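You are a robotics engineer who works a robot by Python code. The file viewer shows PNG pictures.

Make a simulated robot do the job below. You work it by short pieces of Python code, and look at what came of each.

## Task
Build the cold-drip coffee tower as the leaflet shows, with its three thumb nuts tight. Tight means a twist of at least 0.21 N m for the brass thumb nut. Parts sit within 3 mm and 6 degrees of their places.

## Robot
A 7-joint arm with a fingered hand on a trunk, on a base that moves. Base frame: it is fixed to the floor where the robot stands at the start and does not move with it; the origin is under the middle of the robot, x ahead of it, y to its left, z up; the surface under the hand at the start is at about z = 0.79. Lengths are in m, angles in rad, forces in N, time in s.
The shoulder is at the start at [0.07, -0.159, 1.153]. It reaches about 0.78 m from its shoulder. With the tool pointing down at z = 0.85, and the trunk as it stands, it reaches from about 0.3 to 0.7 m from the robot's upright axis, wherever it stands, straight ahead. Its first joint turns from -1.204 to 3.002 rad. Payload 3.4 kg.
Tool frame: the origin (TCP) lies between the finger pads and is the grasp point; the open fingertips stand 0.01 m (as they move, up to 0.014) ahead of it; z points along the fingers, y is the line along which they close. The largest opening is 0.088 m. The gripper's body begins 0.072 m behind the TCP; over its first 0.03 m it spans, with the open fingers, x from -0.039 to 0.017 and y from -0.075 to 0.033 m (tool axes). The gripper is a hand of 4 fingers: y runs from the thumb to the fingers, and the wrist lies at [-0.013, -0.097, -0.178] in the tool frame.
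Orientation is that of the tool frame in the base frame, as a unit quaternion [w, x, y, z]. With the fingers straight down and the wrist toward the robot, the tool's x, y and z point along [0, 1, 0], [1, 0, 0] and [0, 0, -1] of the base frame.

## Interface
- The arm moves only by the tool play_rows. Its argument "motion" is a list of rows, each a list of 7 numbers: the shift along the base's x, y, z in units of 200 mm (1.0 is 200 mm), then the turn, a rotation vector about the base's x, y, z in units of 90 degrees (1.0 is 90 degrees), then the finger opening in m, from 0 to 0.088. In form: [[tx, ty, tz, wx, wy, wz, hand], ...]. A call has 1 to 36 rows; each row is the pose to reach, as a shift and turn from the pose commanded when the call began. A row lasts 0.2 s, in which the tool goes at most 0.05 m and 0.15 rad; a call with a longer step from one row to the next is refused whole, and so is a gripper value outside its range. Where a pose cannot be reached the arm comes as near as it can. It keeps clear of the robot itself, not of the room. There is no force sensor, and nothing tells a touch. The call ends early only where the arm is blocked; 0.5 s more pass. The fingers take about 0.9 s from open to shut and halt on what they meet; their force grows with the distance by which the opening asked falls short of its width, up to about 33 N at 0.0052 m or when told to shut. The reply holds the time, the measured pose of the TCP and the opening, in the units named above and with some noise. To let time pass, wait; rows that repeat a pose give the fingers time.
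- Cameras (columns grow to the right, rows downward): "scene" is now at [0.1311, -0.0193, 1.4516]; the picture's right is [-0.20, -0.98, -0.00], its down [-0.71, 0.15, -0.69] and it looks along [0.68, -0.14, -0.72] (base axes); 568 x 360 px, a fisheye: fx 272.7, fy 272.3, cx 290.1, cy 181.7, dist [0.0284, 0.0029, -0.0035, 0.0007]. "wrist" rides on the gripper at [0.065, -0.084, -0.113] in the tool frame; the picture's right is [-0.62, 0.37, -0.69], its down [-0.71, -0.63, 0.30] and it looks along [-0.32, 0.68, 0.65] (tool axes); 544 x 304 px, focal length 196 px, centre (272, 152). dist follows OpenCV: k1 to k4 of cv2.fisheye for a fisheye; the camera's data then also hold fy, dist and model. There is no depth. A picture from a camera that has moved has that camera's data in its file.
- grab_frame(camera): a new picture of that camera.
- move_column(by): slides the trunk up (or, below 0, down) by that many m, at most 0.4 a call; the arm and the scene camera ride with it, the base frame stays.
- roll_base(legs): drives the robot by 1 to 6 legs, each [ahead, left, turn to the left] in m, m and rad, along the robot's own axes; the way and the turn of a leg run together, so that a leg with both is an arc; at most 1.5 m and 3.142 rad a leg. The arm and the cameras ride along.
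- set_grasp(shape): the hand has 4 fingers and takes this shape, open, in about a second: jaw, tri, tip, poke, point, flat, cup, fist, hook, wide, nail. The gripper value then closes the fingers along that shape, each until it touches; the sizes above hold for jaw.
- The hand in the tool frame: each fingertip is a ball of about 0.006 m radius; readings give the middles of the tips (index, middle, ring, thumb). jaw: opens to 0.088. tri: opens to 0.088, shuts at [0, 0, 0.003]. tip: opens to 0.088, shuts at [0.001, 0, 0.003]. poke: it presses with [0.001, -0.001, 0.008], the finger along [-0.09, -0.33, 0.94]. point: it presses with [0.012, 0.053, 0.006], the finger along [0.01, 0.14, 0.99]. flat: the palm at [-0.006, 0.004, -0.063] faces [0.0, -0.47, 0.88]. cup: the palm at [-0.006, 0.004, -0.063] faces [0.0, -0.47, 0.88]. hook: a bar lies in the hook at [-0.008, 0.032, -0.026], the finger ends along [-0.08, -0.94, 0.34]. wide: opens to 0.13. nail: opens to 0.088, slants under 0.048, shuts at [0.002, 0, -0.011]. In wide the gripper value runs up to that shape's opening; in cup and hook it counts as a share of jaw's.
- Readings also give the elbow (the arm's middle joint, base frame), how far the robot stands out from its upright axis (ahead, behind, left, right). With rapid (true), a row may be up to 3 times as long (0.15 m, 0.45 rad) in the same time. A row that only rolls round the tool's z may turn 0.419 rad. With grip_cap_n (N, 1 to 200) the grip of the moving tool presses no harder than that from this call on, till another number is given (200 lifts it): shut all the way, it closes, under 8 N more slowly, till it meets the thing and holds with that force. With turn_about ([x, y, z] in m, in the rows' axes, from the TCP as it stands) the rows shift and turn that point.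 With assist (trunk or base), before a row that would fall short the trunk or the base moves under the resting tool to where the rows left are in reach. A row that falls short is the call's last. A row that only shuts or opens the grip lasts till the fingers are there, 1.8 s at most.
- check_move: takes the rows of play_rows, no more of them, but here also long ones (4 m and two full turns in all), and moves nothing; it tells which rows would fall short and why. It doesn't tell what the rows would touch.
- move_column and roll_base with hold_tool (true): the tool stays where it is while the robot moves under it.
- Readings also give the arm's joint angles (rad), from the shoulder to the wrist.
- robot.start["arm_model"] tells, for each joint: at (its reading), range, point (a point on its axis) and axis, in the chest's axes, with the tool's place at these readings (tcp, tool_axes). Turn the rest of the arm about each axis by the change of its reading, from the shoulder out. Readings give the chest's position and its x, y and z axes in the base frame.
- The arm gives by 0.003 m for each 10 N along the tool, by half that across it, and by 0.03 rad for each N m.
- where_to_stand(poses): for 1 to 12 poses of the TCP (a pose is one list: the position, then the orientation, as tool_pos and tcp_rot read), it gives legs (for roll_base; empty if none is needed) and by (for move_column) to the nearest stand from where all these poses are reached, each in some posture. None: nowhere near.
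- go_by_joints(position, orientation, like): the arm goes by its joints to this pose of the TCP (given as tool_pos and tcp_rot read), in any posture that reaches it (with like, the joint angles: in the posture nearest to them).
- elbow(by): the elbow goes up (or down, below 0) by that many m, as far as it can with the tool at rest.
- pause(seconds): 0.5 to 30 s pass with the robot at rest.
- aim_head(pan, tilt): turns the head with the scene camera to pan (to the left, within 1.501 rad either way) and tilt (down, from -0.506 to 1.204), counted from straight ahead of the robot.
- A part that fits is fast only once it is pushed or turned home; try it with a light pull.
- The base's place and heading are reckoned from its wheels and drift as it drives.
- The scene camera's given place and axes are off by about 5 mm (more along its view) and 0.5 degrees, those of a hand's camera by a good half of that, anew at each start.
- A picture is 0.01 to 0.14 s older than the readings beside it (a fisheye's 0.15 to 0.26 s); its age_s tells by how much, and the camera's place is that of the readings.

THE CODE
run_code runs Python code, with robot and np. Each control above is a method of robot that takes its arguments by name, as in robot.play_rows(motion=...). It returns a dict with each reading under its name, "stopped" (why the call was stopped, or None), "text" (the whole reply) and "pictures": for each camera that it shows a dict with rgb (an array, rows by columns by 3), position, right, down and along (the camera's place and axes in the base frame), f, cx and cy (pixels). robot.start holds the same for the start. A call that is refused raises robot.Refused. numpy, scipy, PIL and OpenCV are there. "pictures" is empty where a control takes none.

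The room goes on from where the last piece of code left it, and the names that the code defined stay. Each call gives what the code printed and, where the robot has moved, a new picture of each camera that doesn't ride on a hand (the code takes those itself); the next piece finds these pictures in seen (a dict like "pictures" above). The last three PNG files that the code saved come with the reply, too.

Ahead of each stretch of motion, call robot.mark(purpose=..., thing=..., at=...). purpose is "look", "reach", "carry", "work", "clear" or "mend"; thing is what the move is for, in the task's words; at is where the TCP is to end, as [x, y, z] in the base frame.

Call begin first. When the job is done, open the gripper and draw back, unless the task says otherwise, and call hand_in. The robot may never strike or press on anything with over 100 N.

Request:
begin()

```text
The code runs in /workdir/runs/start0.
time: 0.0
tool_pos: [0.3273, -0.5209, 1.0749]
tcp_rot: [-0.001, 0.707, 0.707, 0.001]
opening: 0.0873
shape: jaw
fingertips: [[0.0046, 0.0486, 0.002], [-0.0097, 0.0498, 0.0027], [-0.0225, 0.0498, -0.0001], [0.0004, -0.0498, 0.0014]]
joint angles: [2.7, 0.307, -1.25, 1.719, -2.012, 1.077, 1.304]
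elbow: [0.1916, -0.27, 1.3811]
trunk travel left (down, up): [-0.776, 0.064]
robot x, y, heading: [0.0028, 0.0036, -0.001]
stands out: [0.391, 0.225, 0.222, 0.577]
chest position: [-0.0005, -0.0026, 1.1535]
chest axes: [[1.0, 0.0, -0.0001], [0.0, 1.0, 0.0017], [0.0001, -0.0017, 1.0]]
head pan, tilt: [-0.206, 0.808]
at 0 s; pictures: scene
```

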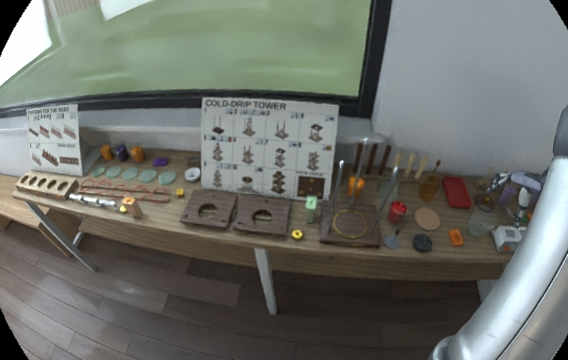

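```python
import numpy as np, cv2, json
from PIL import Image
print(robot.start.keys())
print({k:v for k,v in robot.start.items() if k not in('pictures','text')})
r=robot.grab_frame(camera='scene')
p=r['pictures']['scene']
print({k:v for k,v in p.items() if k!='rgb'})
im=p['rgb']
Image.fromarray(im).resize((568*3,360*3),Image.LANCZOS).save('s.png')
Image.fromarray(im[85:265,180:360]).resize((1260,1260),Image.LANCZOS).save('s2.png')
r=robot.grab_frame(camera='wrist')
p=r['pictures']['wrist']
print({k:v for k,v in p.items() if k!='rgb'})
Image.fromarray(p['rgb']).resize((544*3,304*3),Image.LANCZOS).save('w.png')
```

```text
dict_keys(['stopped', 'text', 'time', 'tool_pos', 'tcp_rot', 'opening', 'shape', 'fingertips', 'joint angles', 'elbow', 'trunk travel left (down, up)', 'robot x, y, heading', 'stands out', 'chest position', 'chest axes', 'head pan, tilt', 'pictures', 'arm_model'])
{'stopped': None, 'time': 0.0, 'tool_pos': [0.3273, -0.5209, 1.0749], 'tcp_rot': [-0.001, 0.707, 0.707, 0.001], 'opening': 0.0873, 'shape': 'jaw', 'fingertips': [[0.0046, 0.0486, 0.002], [-0.0097, 0.0498, 0.0027], [-0.0225, 0.0498, -0.0001], [0.0004, -0.0498, 0.0014]], 'joint angles': [2.7, 0.307, -1.25, 1.719, -2.012, 1.077, 1.304], 'elbow': [0.1916, -0.27, 1.3811], 'trunk travel left (down, up)': [-0.776, 0.064], 'robot x, y, heading': [0.0028, 0.0036, -0.001], 'stands out': [0.391, 0.225, 0.222, 0.577], 'chest position': [-0.0005, -0.0026, 1.1535], 'chest axes': [[1.0, 0.0, -0.0001], [0.0, 1.0, 0.0017], [0.0001, -0.0017, 1.0]], 'head pan, tilt': [-0.206, 0.808], 'arm_model': {'at': [2.6995, 0.30718, -1.24983, 1.7195, -2.01289, 1.07687, 1.30446], 'range': [[-1.15192, 2.96706], [-0.40143, 2.56563], [-2.56563, 2.56563], [0.03491, 2.51327], [-2.86234, 2.86234], [-2.00713, 2.00713], [-3.00197,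 3.00197]], 'point': [[0.0698, -0.0902, 0.0004], [0.0698, -0.1568, 0.0006], [0.1041, -0.1821, 0.0729], [0.1885, -0.2669, 0.2305], [0.2101, -0.3588, 0.2049], [0.2301, -0.5278, 0.1023], [0.2632, -0.5279, 0.0584]], 'axis': [[0.0, -1.0, 0.0017], [0.9039, -0.0007, -0.4278], [0.4078, -0.3009, 0.8621], [0.8985, 0.3002, -0.3202], [0.1003, -0.8506, -0.5162], [0.7706, -0.2617, 0.5811], [0.6017, -0.0018, -0.7987]], 'slides': [False, False, False, False, False, False, False], 'tcp': [0.3269, -0.5156, -0.0756], 'tool_axes': [[-0.0001, 1.0, -0.0023], [1.0, 0.0001, -0.0001], [-0.0001, -0.0023, -1.0]]}}
{'position': array([ 0.1311, -0.0193,  1.4516]), 'right': array([-0.2048, -0.9788, -0.0016]), 'down': array([-0.7082,  0.1493, -0.6901]), 'along': array([ 0.6757, -0.1402, -0.7238]), 'f': 272.7, 'cx': 290.1, 'cy': 181.7, 'fy': 272.3, 'dist': array([ 0.0284,  0.0029, -0.0035,  0.0007]), 'model': 'fisheye', 'age_s': 0.229}
{'position': array([ 0.2438, -0.4557,  1.1873]), 'right': array([ 0.3693, -0.62  ,  0.6923]), 'down': array([-0.63  , -0.7147, -0.3039]), 'along': array([ 0.6832, -0.3239, -0.6545]), 'f': 196.0, 'cx': 272.0, 'cy': 152.0, 'age_s': 0.026}
at 0 s; pictures: s.png, s2.png, w.png
```

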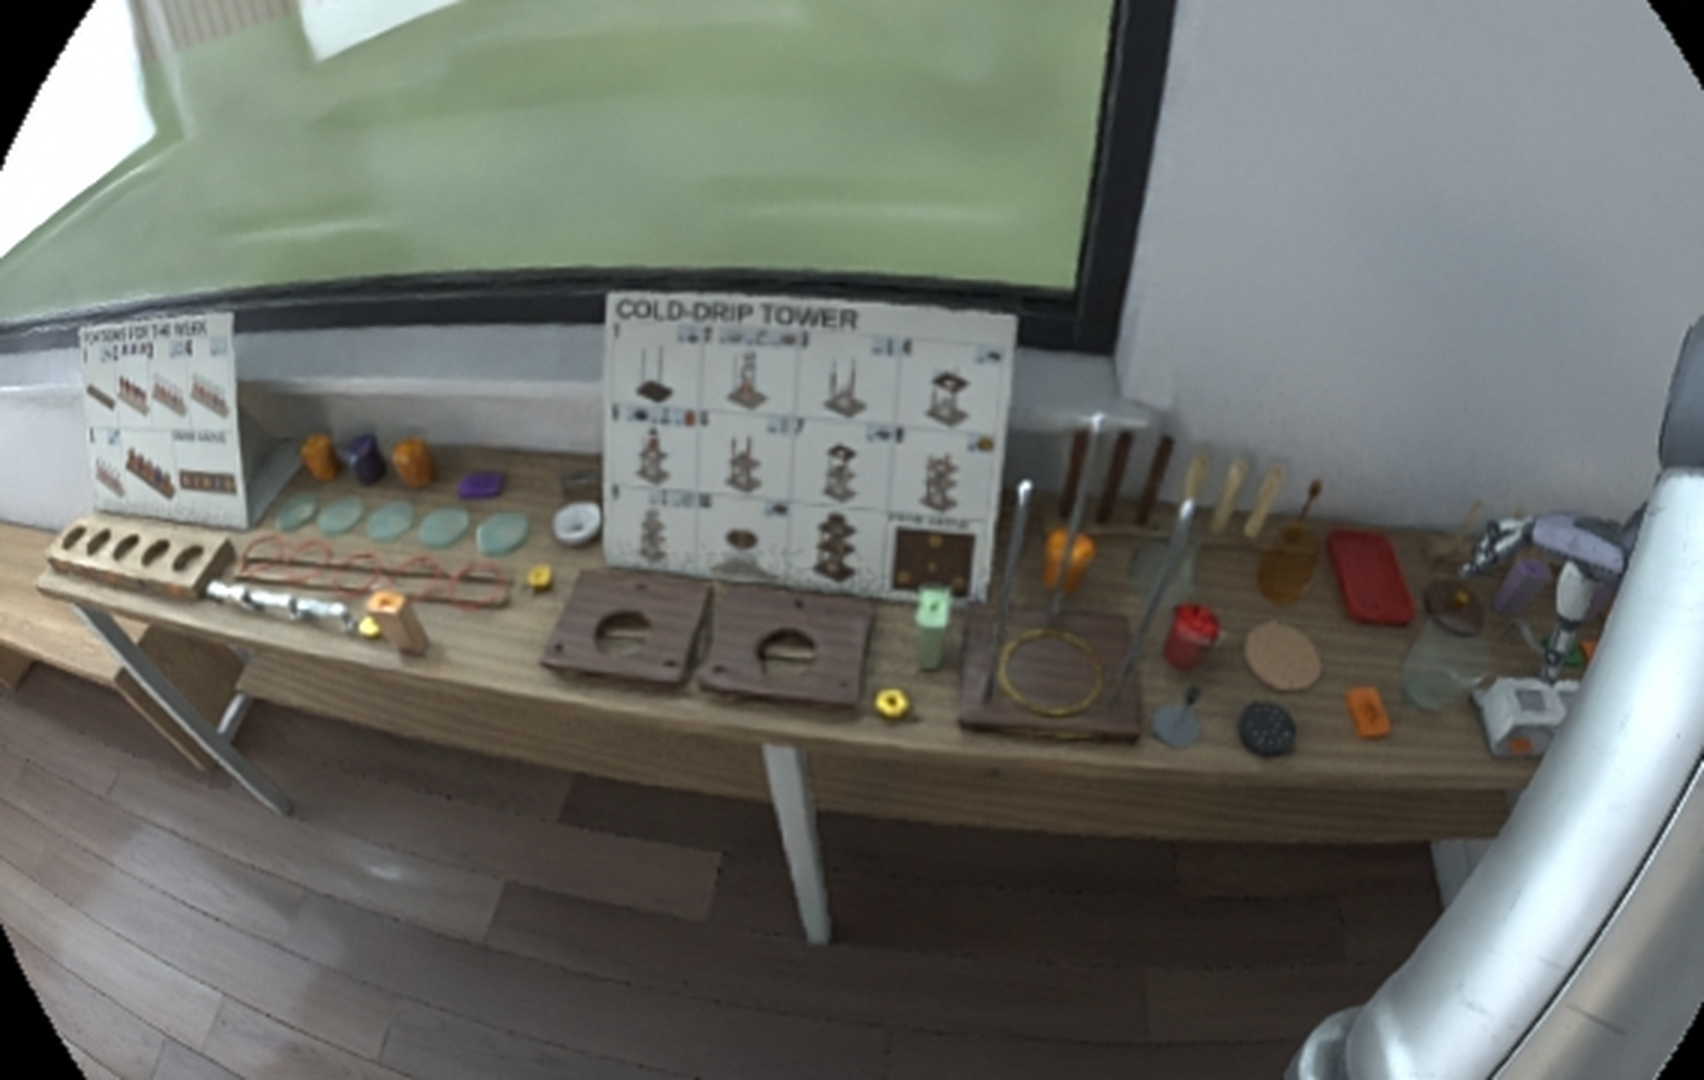

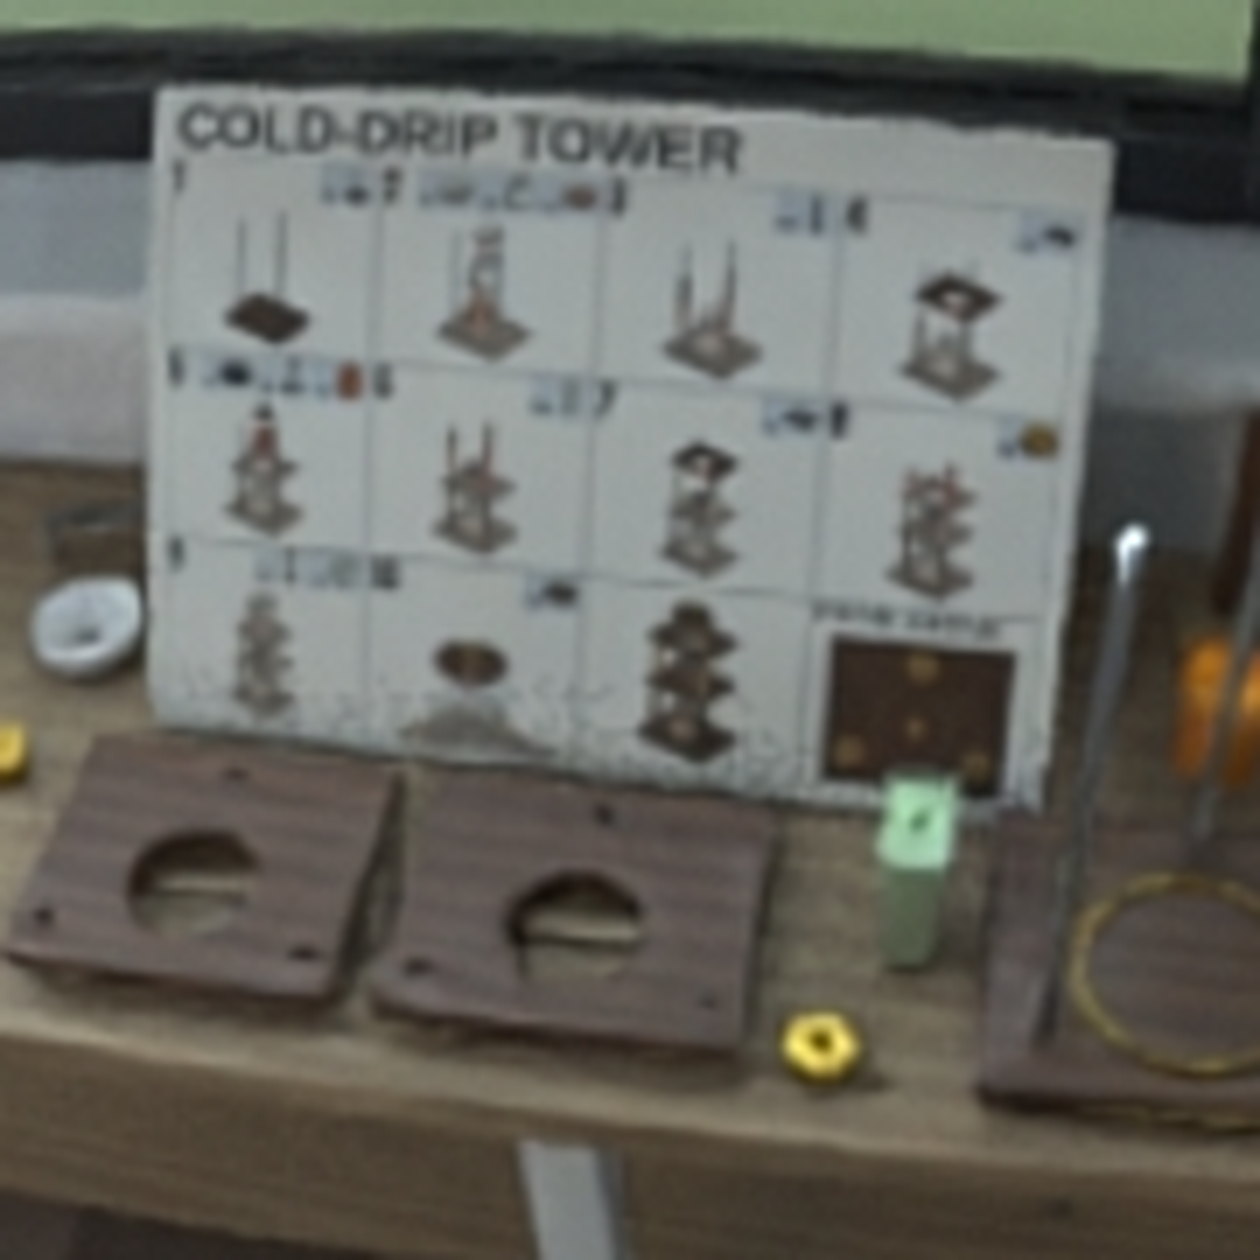

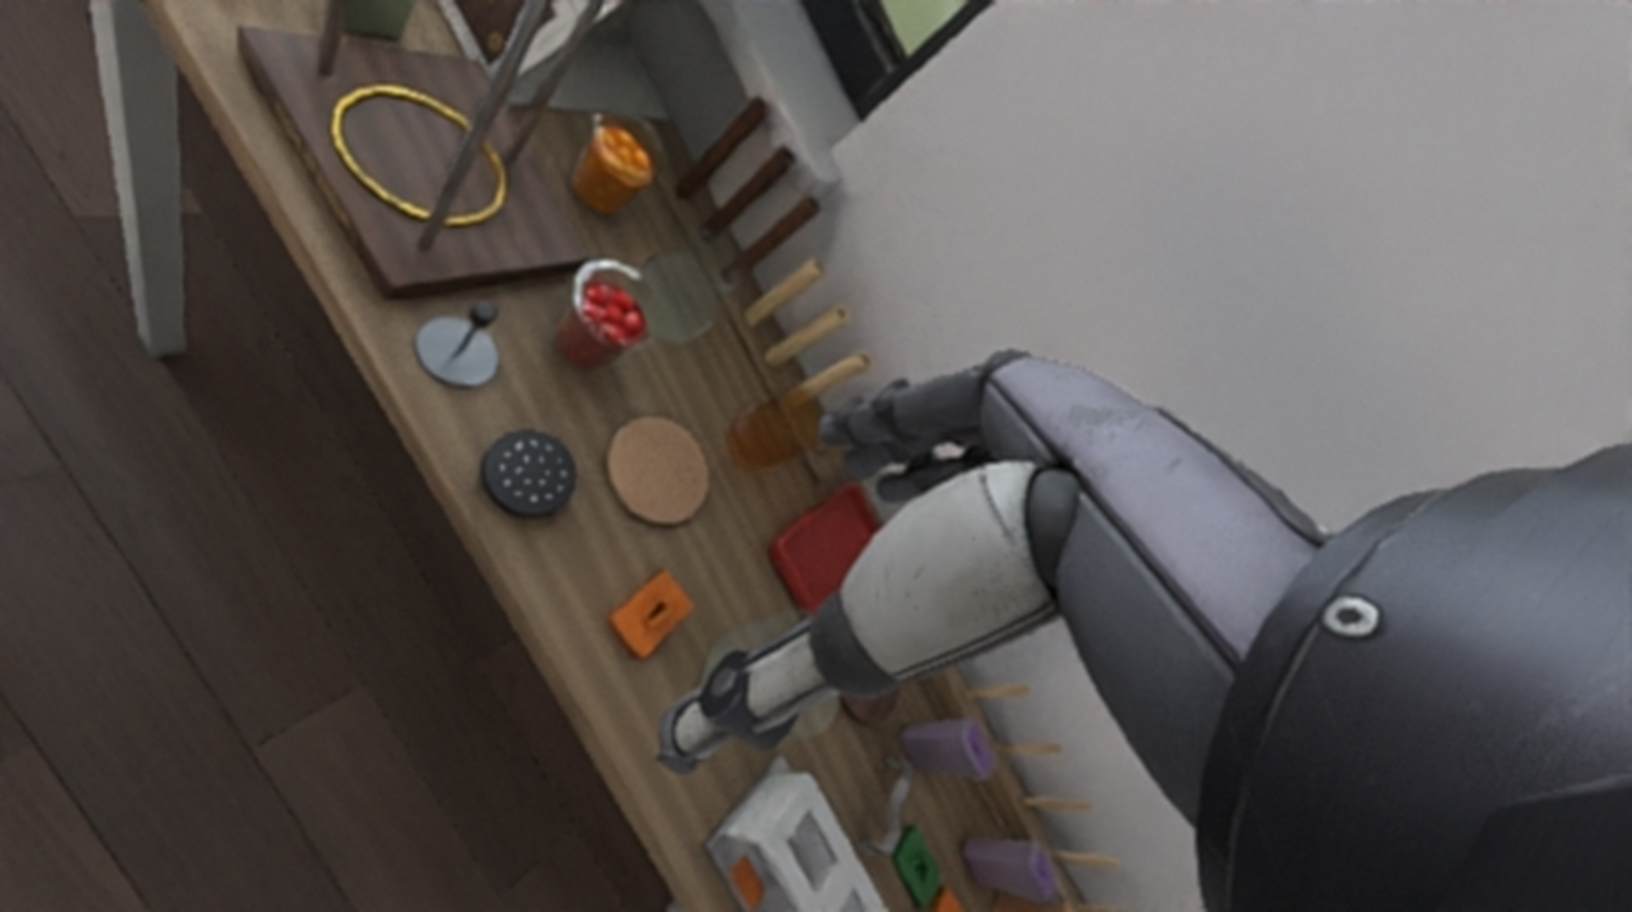

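```python
from scipy.spatial.transform import Rotation as Rot
def camR(p): return np.stack([p['right'],p['down'],p['along']],1)
def ray(p,u,v):
    x=(u-p['cx'])/p['f']; y=(v-p['cy'])/p.get('fy',p['f'])
    if p.get('model')=='fisheye':
        td=np.hypot(x,y); th=td; k=p['dist']
        for _ in range(20):
            th=td/(1+k[0]*th**2+k[1]*th**4+k[2]*th**6+k[3]*th**8)
        d=np.array([x/max(td,1e-9)*np.sin(th),y/max(td,1e-9)*np.sin(th),np.cos(th)])
    else:
        d=np.array([x,y,1.]); d/=np.linalg.norm(d)
    return camR(p)@d
def bp(p,u,v,z):
    d=ray(p,u,v); o=np.array(p['position']); return o+d*(z-o[2])/d[2]
def proj(p,P):
    P=np.asarray(P,float); c=(P-np.array(p['position']))@camR(p)
    if p.get('model')=='fisheye':
        r=np.hypot(c[...,0],c[...,1]); th=np.arctan2(r,c[...,2]); k=p['dist']
        td=th*(1+k[0]*th**2+k[1]*th**4+k[2]*th**6+k[3]*th**8)
        s=td/np.maximum(r,1e-9)
        return np.stack([p['cx']+p['f']*c[...,0]*s,p['cy']+p['fy']*c[...,1]*s],-1)
    return np.stack([p['cx']+p['f']*c[...,0]/c[...,2],p['cy']+p['f']*c[...,1]/c[...,2]],-1)
def tri(obs):
    A=np.zeros((3,3)); b=np.zeros(3)
    for p,u,v in obs:
        d=ray(p,u,v); M=np.eye(3)-np.outer(d,d); A+=M; b+=M@np.array(p['position'])
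    X=np.linalg.solve(A,b)
    return X,[np.round(proj(p,X)-[u,v],1) for p,u,v in obs]
def grab(cam,n=8):
    ps=[robot.grab_frame(camera=cam)['pictures'][cam] for _ in range(n)]
    p=dict(ps[-1]); p['rgb']=np.mean([q['rgb'].astype(np.float32) for q in ps],0)
    for k in('position','right','down','along'): p[k]=np.mean([q[k] for q in ps],0)
    p['raw']=[q['rgb'] for q in ps]
    return p
def u8(a): return np.clip(a,0,255).astype(np.uint8)
def crop(p,x0,y0,x1,y1,s,name=None,grid=10,gain=1.0,pts=None,gamma=1.0):
    im=p['rgb'].astype(np.float32)
    M=np.array([[s,0,-x0*s],[0,s,-y0*s]],float)
    o=cv2.warpAffine(im,M,(int((x1-x0)*s),int((y1-y0)*s)),flags=cv2.INTER_CUBIC)
    o=u8(255*np.clip(o*gain/255,0,1)**gamma).copy()
    if grid:
        for x in range(int(np.ceil(x0/grid))*grid,int(x1),grid):
            X=int((x-x0)*s); cv2.line(o,(X,0),(X,8),(255,255,0),1); cv2.putText(o,str(x),(X-10,20),0,0.38,(255,255,0),1)
        for y in range(int(np.ceil(y0/grid))*grid,int(y1),grid):
            Y=int((y-y0)*s); cv2.line(o,(0,Y),(8,Y),(255,255,0),1); cv2.putText(o,str(y),(10,Y+4),0,0.38,(255,255,0),1)
    if pts is not None:
        for q in np.array(pts).reshape(-1,2):
            if np.all(np.isfinite(q)) and abs(q).max()<5000:
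                cv2.circle(o,(int(round((q[0]-x0)*s)),int(round((q[1]-y0)*s))),2,(0,255,255),-1)
    if name: Image.fromarray(o).save(name)
    return o
def ortho(p,x0,x1,y0,y1,z,res=0.001,name=None,gain=1.0,grid=0.05):
    xs=np.arange(x1,x0,-res); ys=np.arange(y1,y0,-res)
    X,Y=np.meshgrid(xs,ys,indexing='ij'); P=np.stack([X,Y,np.full_like(X,z)],-1)
    uv=proj(p,P).astype(np.float32)
    o=u8(cv2.remap(p['rgb'].astype(np.float32),uv[...,0],uv[...,1],cv2.INTER_CUBIC)*gain).copy()
    if grid:
        for x in np.arange(np.ceil(x0/grid)*grid,x1,grid):
            r=int(round((x1-x)/res)); cv2.line(o,(0,r),(10,r),(255,255,0),1); cv2.putText(o,'%.2f'%x,(12,r+4),0,0.4,(255,255,0),1)
            for y in np.arange(np.ceil(y0/grid)*grid,y1,grid):
                cv2.circle(o,(int(round((y1-y)/res)),r),1,(0,255,255),-1)
        for y in np.arange(np.ceil(y0/grid)*grid,y1,grid):
            c=int(round((y1-y)/res)); cv2.line(o,(c,0),(c,10),(255,255,0),1); cv2.putText(o,'%.2f'%y,(c-15,22),0,0.4,(255,255,0),1)
    if name: Image.fromarray(o).save(name)
    return o
S0=grab('scene',16); W0=grab('wrist',16)
print(np.std(np.array(S0['raw']).astype(float),0).mean(), np.std(np.array(W0['raw']).astype(float),0).mean())
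ortho(S0,0.3,0.85,-0.85,0.65,0.79,0.0008,'o.png',1.3)
crop(S0,300,120,540,270,7,'s.png',gain=1.4)
crop(S0,90,140,330,260,7,'s2.png',gain=1.3)
```

```text
0.9334410506251452 4.2377232123059025
at 0 s; pictures: o.png, s.png, s2.png
```

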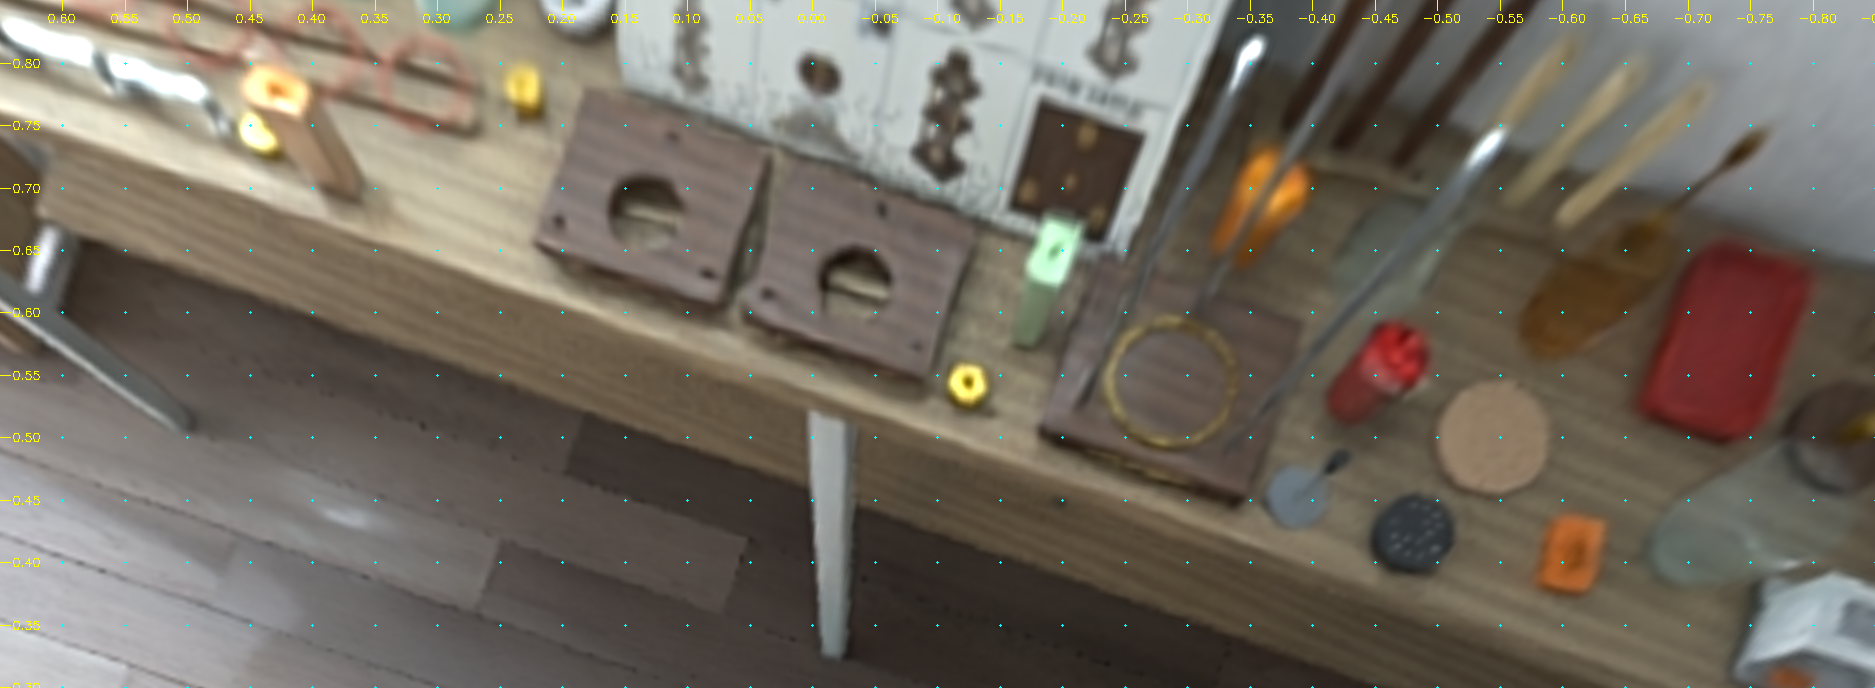

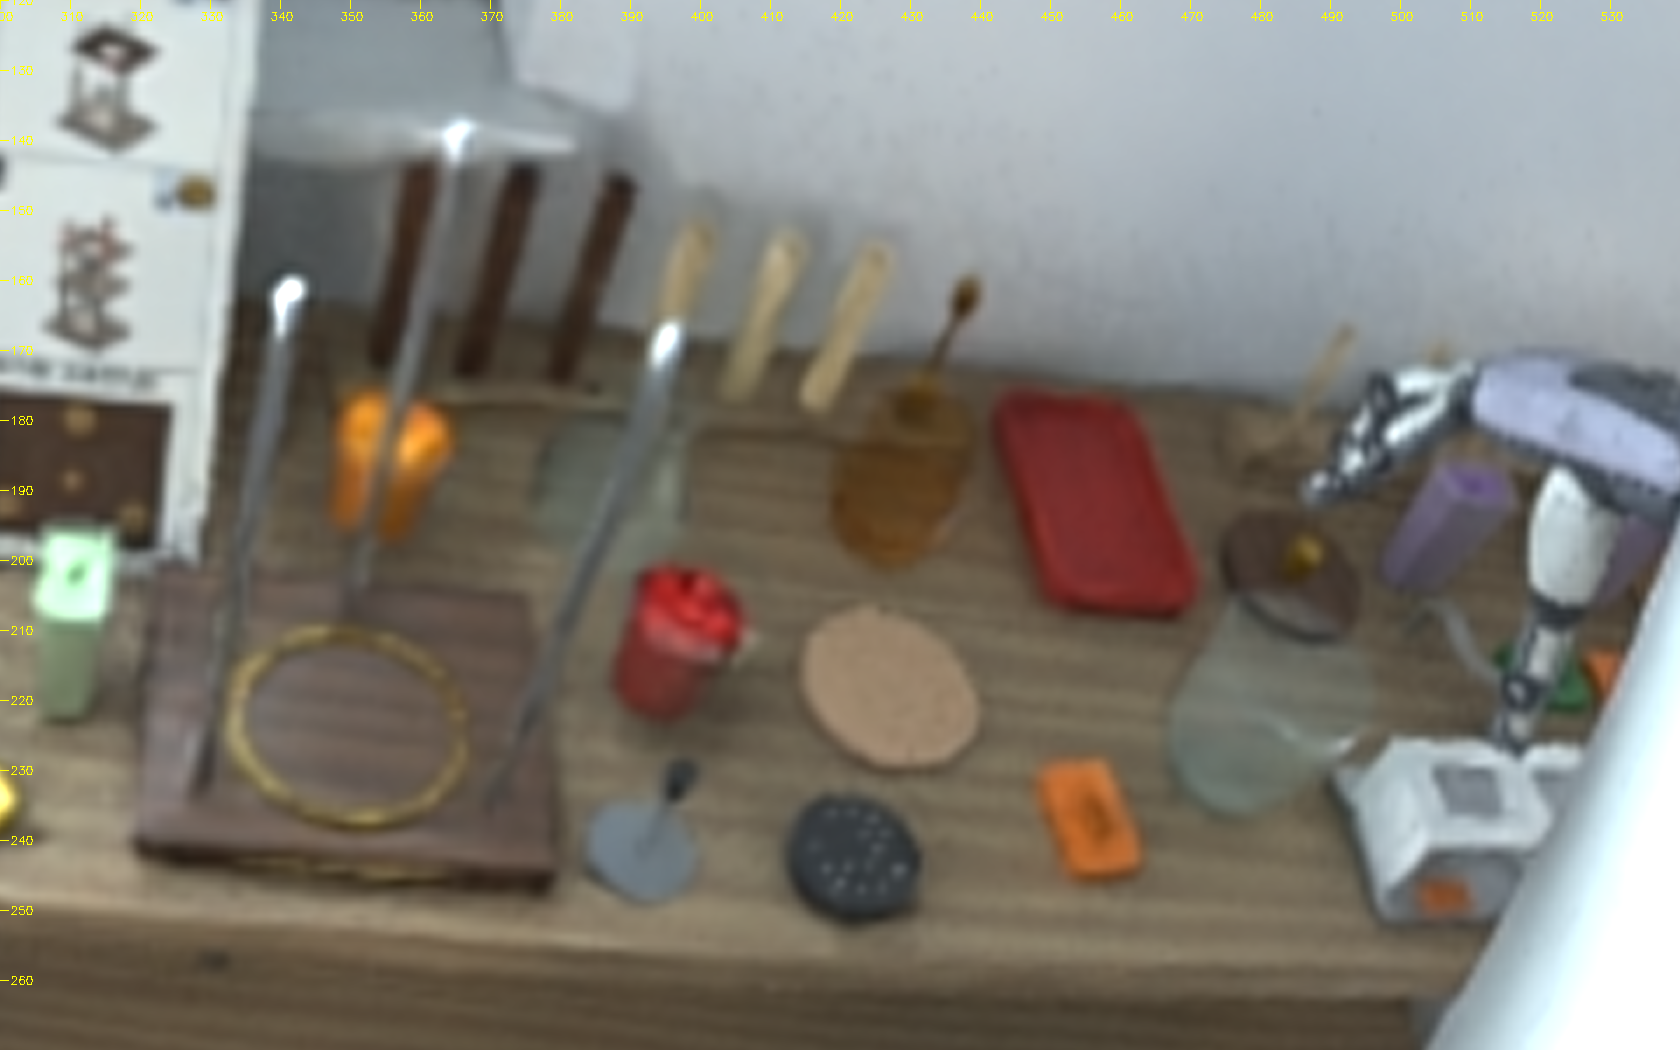

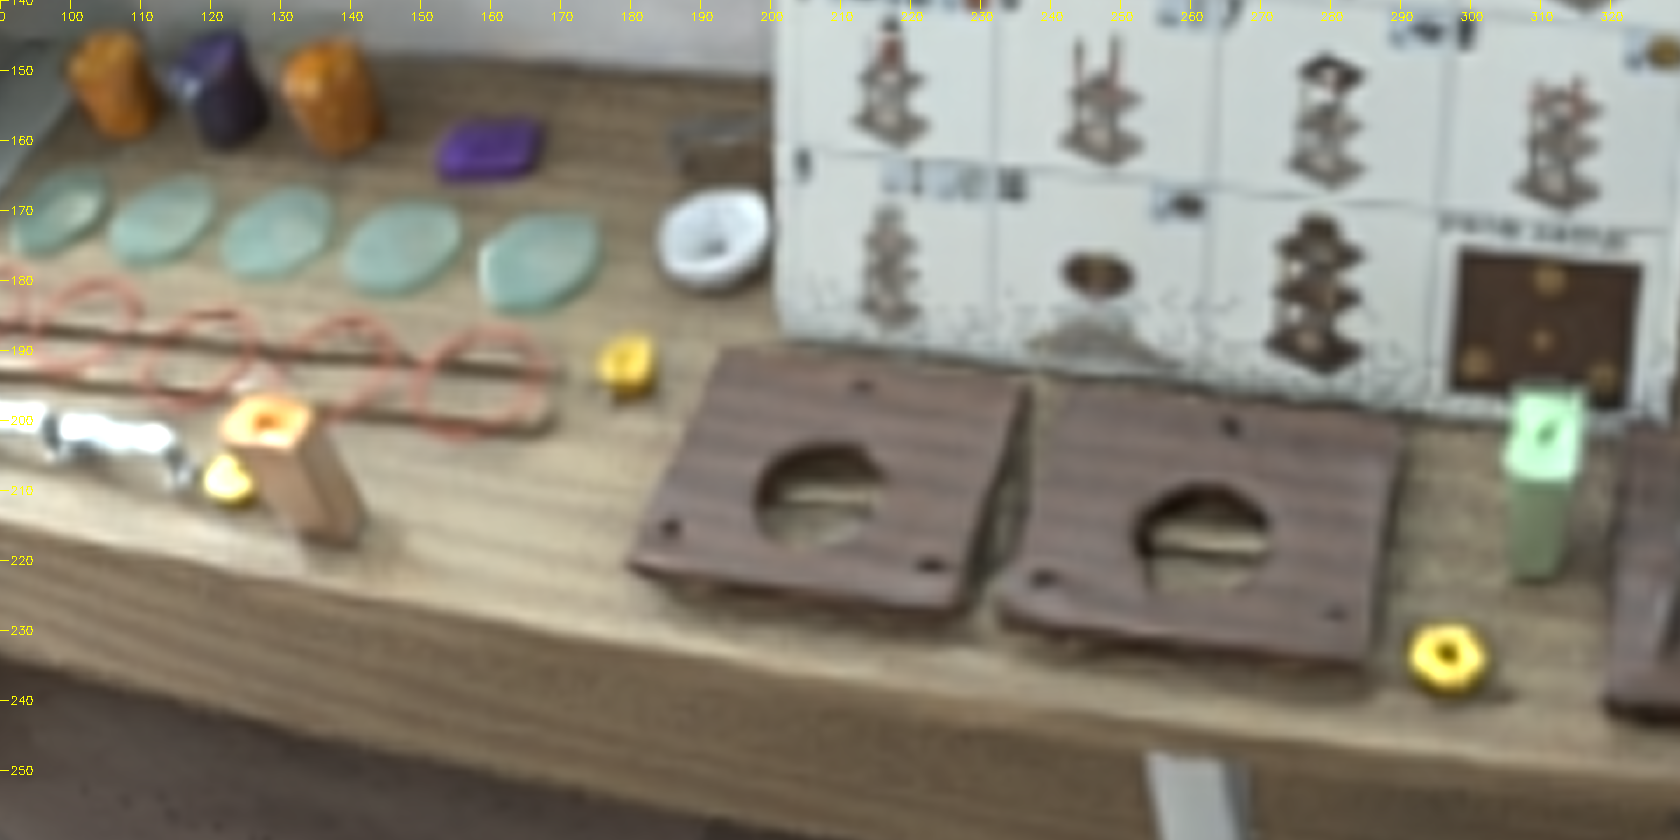

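```python
def height(p,ub,vb,zb,ut,vt):
    B=bp(p,ub,vb,zb); d=ray(p,ut,vt); o=np.array(p['position'])
    t=((B-o)[:2]@d[:2])/(d[:2]@d[:2]); T=o+t*d
    return B.round(4),T.round(4)
print(height(S0,329,232,0.81,341.5,160))
print(height(S0,370.5,235,0.81,395.5,166.5))
print(height(S0,350.5,206,0.81,365.5,138.5))
print('front right rod base',tri([(S0,370.5,235),(W0,425/3,245/3)]))
print('front left rod base',tri([(S0,329,232),(W0,326/3,70/3)]))
print('cork',tri([(S0,427,218),(W0,658/3,470/3)]))
print('sieve',tri([(S0,422,241.5),(W0,530/3,473/3)]))
print('tamper base',tri([(S0,391.5,241.5),(W0,457/3,352/3)]))
print('tamper knob',tri([(S0,397,231),(W0,483/3,314/3)]))
for uv in[(201,187),(329,201)]: print('leaflet bottom',bp(S0,*uv,0.79))
for uv in[(100,215),(200,234),(300,247),(400,253),(490,254)]: print('edge',bp(S0,*uv,0.79))
crop(W0,0,0,330,304,4,'w.png',gain=1.4,grid=20)
```

```text
(array([ 0.5166, -0.2103,  0.81  ]), array([ 0.5176, -0.2082,  1.0792]))
(array([ 0.4789, -0.3234,  0.81  ]), array([ 0.4812, -0.3207,  1.0739]))
(array([ 0.592 , -0.3025,  0.81  ]), array([ 0.5938, -0.2995,  1.0659]))
front right rod base (array([ 0.48666648, -0.32628647,  0.80829444]), [array([-0.2, -2.1]), array([-2.9,  1.7])])
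front left rod base (array([ 0.5263945 , -0.21316361,  0.806722  ]), [array([-0.2, -2.4]), array([-3.5,  1.6])])
cork (array([ 0.49558198, -0.53340958,  0.80586847]), [array([-0.1, -1.1]), array([-1.2,  1. ])])
sieve (array([ 0.42357552, -0.47193526,  0.8064188 ]), [array([-0.4, -1.5]), array([-1.9,  1.7])])
tamper base (array([ 0.45657784, -0.38626098,  0.79369866]), [array([-0.3, -1.8]), array([-2.4,  1.7])])
tamper knob (array([ 0.45636625, -0.38620928,  0.8482964 ]), [array([-0.2, -1.7]), array([-2.3,  1.5])])
leaflet bottom [0.7868532  0.15433083 0.79      ]
leaflet bottom [ 0.64071215 -0.25050494  0.79      ]
edge [0.72816008 0.53570324 0.79      ]
edge [0.59478221 0.15598469 0.79      ]
edge [ 0.49822524 -0.12303903  0.79      ]
edge [ 0.40985666 -0.39563805  0.79      ]
edge [ 0.31047495 -0.69891971  0.79      ]
at 0 s; pictures: w.png
```

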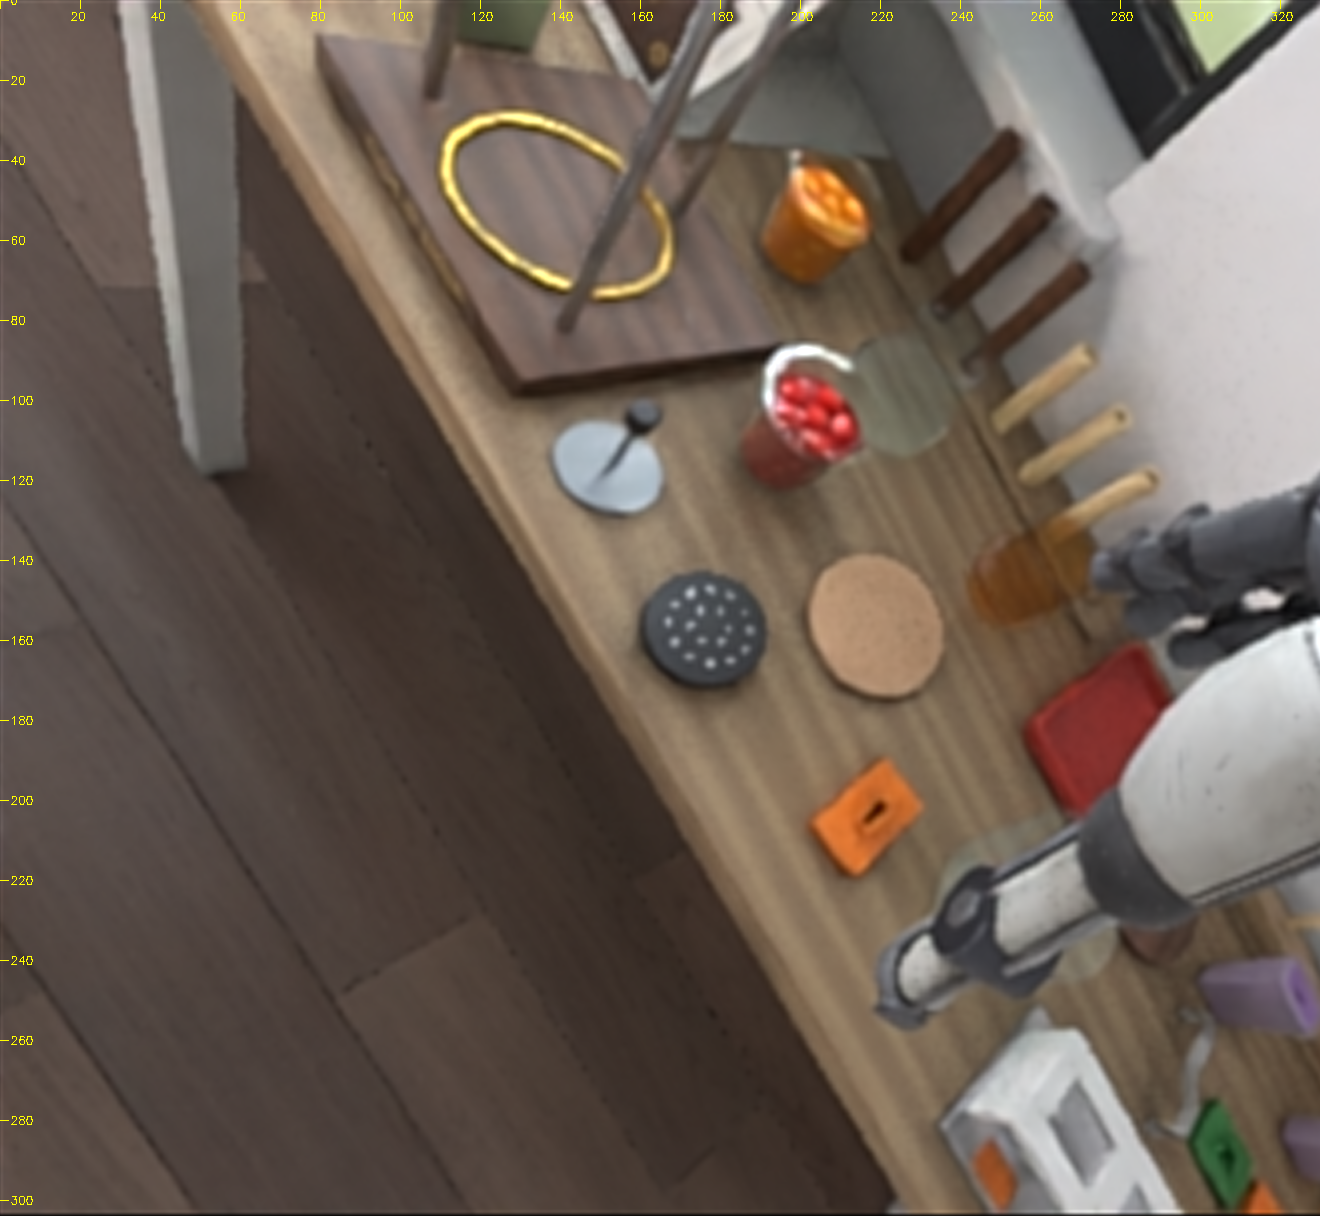

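```python
H=-0.326
Rt=Rot.from_euler('z',H).as_matrix()   # table frame (a,l,z) -> base frame
def T2B(v): return np.asarray(v,float)@Rt.T
def B2T(v): return np.asarray(v,float)@Rt
print('leg foot',B2T(bp(S0,273,313,0.0)))
last=dict(robot.start)
def leg_to(a,l,h=H):
    x,y,h0=last['robot x, y, heading']
    d=T2B([a,l,0])[:2]-[x,y]
    c,s=np.cos(h0),np.sin(h0); d=np.array([c*d[0]+s*d[1],-s*d[0]+c*d[1]]); th=h-h0
    if abs(th)>1e-4:
        V=np.array([[np.sin(th),-(1-np.cos(th))],[1-np.cos(th),np.sin(th)]])/th; d=np.linalg.solve(V,d)
    return [float(d[0]),float(d[1]),float(th)]
L=leg_to(0.21,0.07); print(L)
robot.mark(purpose='look',thing='leaflet',at=list(T2B([0.537,-0.45,1.075])))
last=robot.roll_base(legs=[L]); print(last['text'])
print(B2T(last['robot x, y, heading'][:2]+[0]))
```

```text
leg foot [0.53689203 0.16627827 0.        ]
[0.2173370139554089, 0.031232321883411213, -0.325]
time: 2.1
tool_pos: [0.3625, -0.6023, 1.0756]
tcp_rot: [-0.002, 0.813, 0.582, -0.001]
opening: 0.0873
shape: jaw
fingertips: [[0.0046, 0.0486, 0.002], [-0.0097, 0.0498, 0.0027], [-0.0225, 0.0498, -0.0001], [0.0004, -0.0498, 0.0014]]
joint angles: [2.698, 0.307, -1.25, 1.719, -2.012, 1.079, 1.306]
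elbow: [0.3086, -0.3215, 1.3819]
trunk travel left (down, up): [-0.776, 0.064]
robot x, y, heading: [0.2169, -0.0047, -0.32]
stands out: [0.392, 0.24, 0.253, 0.577]
chest position: [0.219, -0.0076, 1.1529]
chest axes: [[0.9472, -0.3206, -0.0009], [0.3206, 0.9472, 0.0017], [0.0003, -0.0019, 1.0]]
head pan, tilt: [-0.206, 0.808]
[0.20698129 0.06501113 0.        ]
at 2 s; pictures: scene
```

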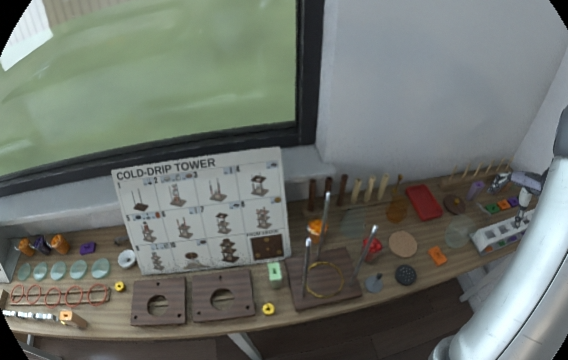

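```python
S1=grab('scene',16); W1=grab('wrist',16)
crop(S1,105,140,295,285,8,'s.png',gain=1.2,grid=0)
crop(S1,280,150,520,320,7,'s2.png',gain=1.4)
crop(W1,0,0,400,304,4,'w.png',gain=1.4,grid=20)
```

```text
at 2 s; pictures: s.png, s2.png, w.png
```

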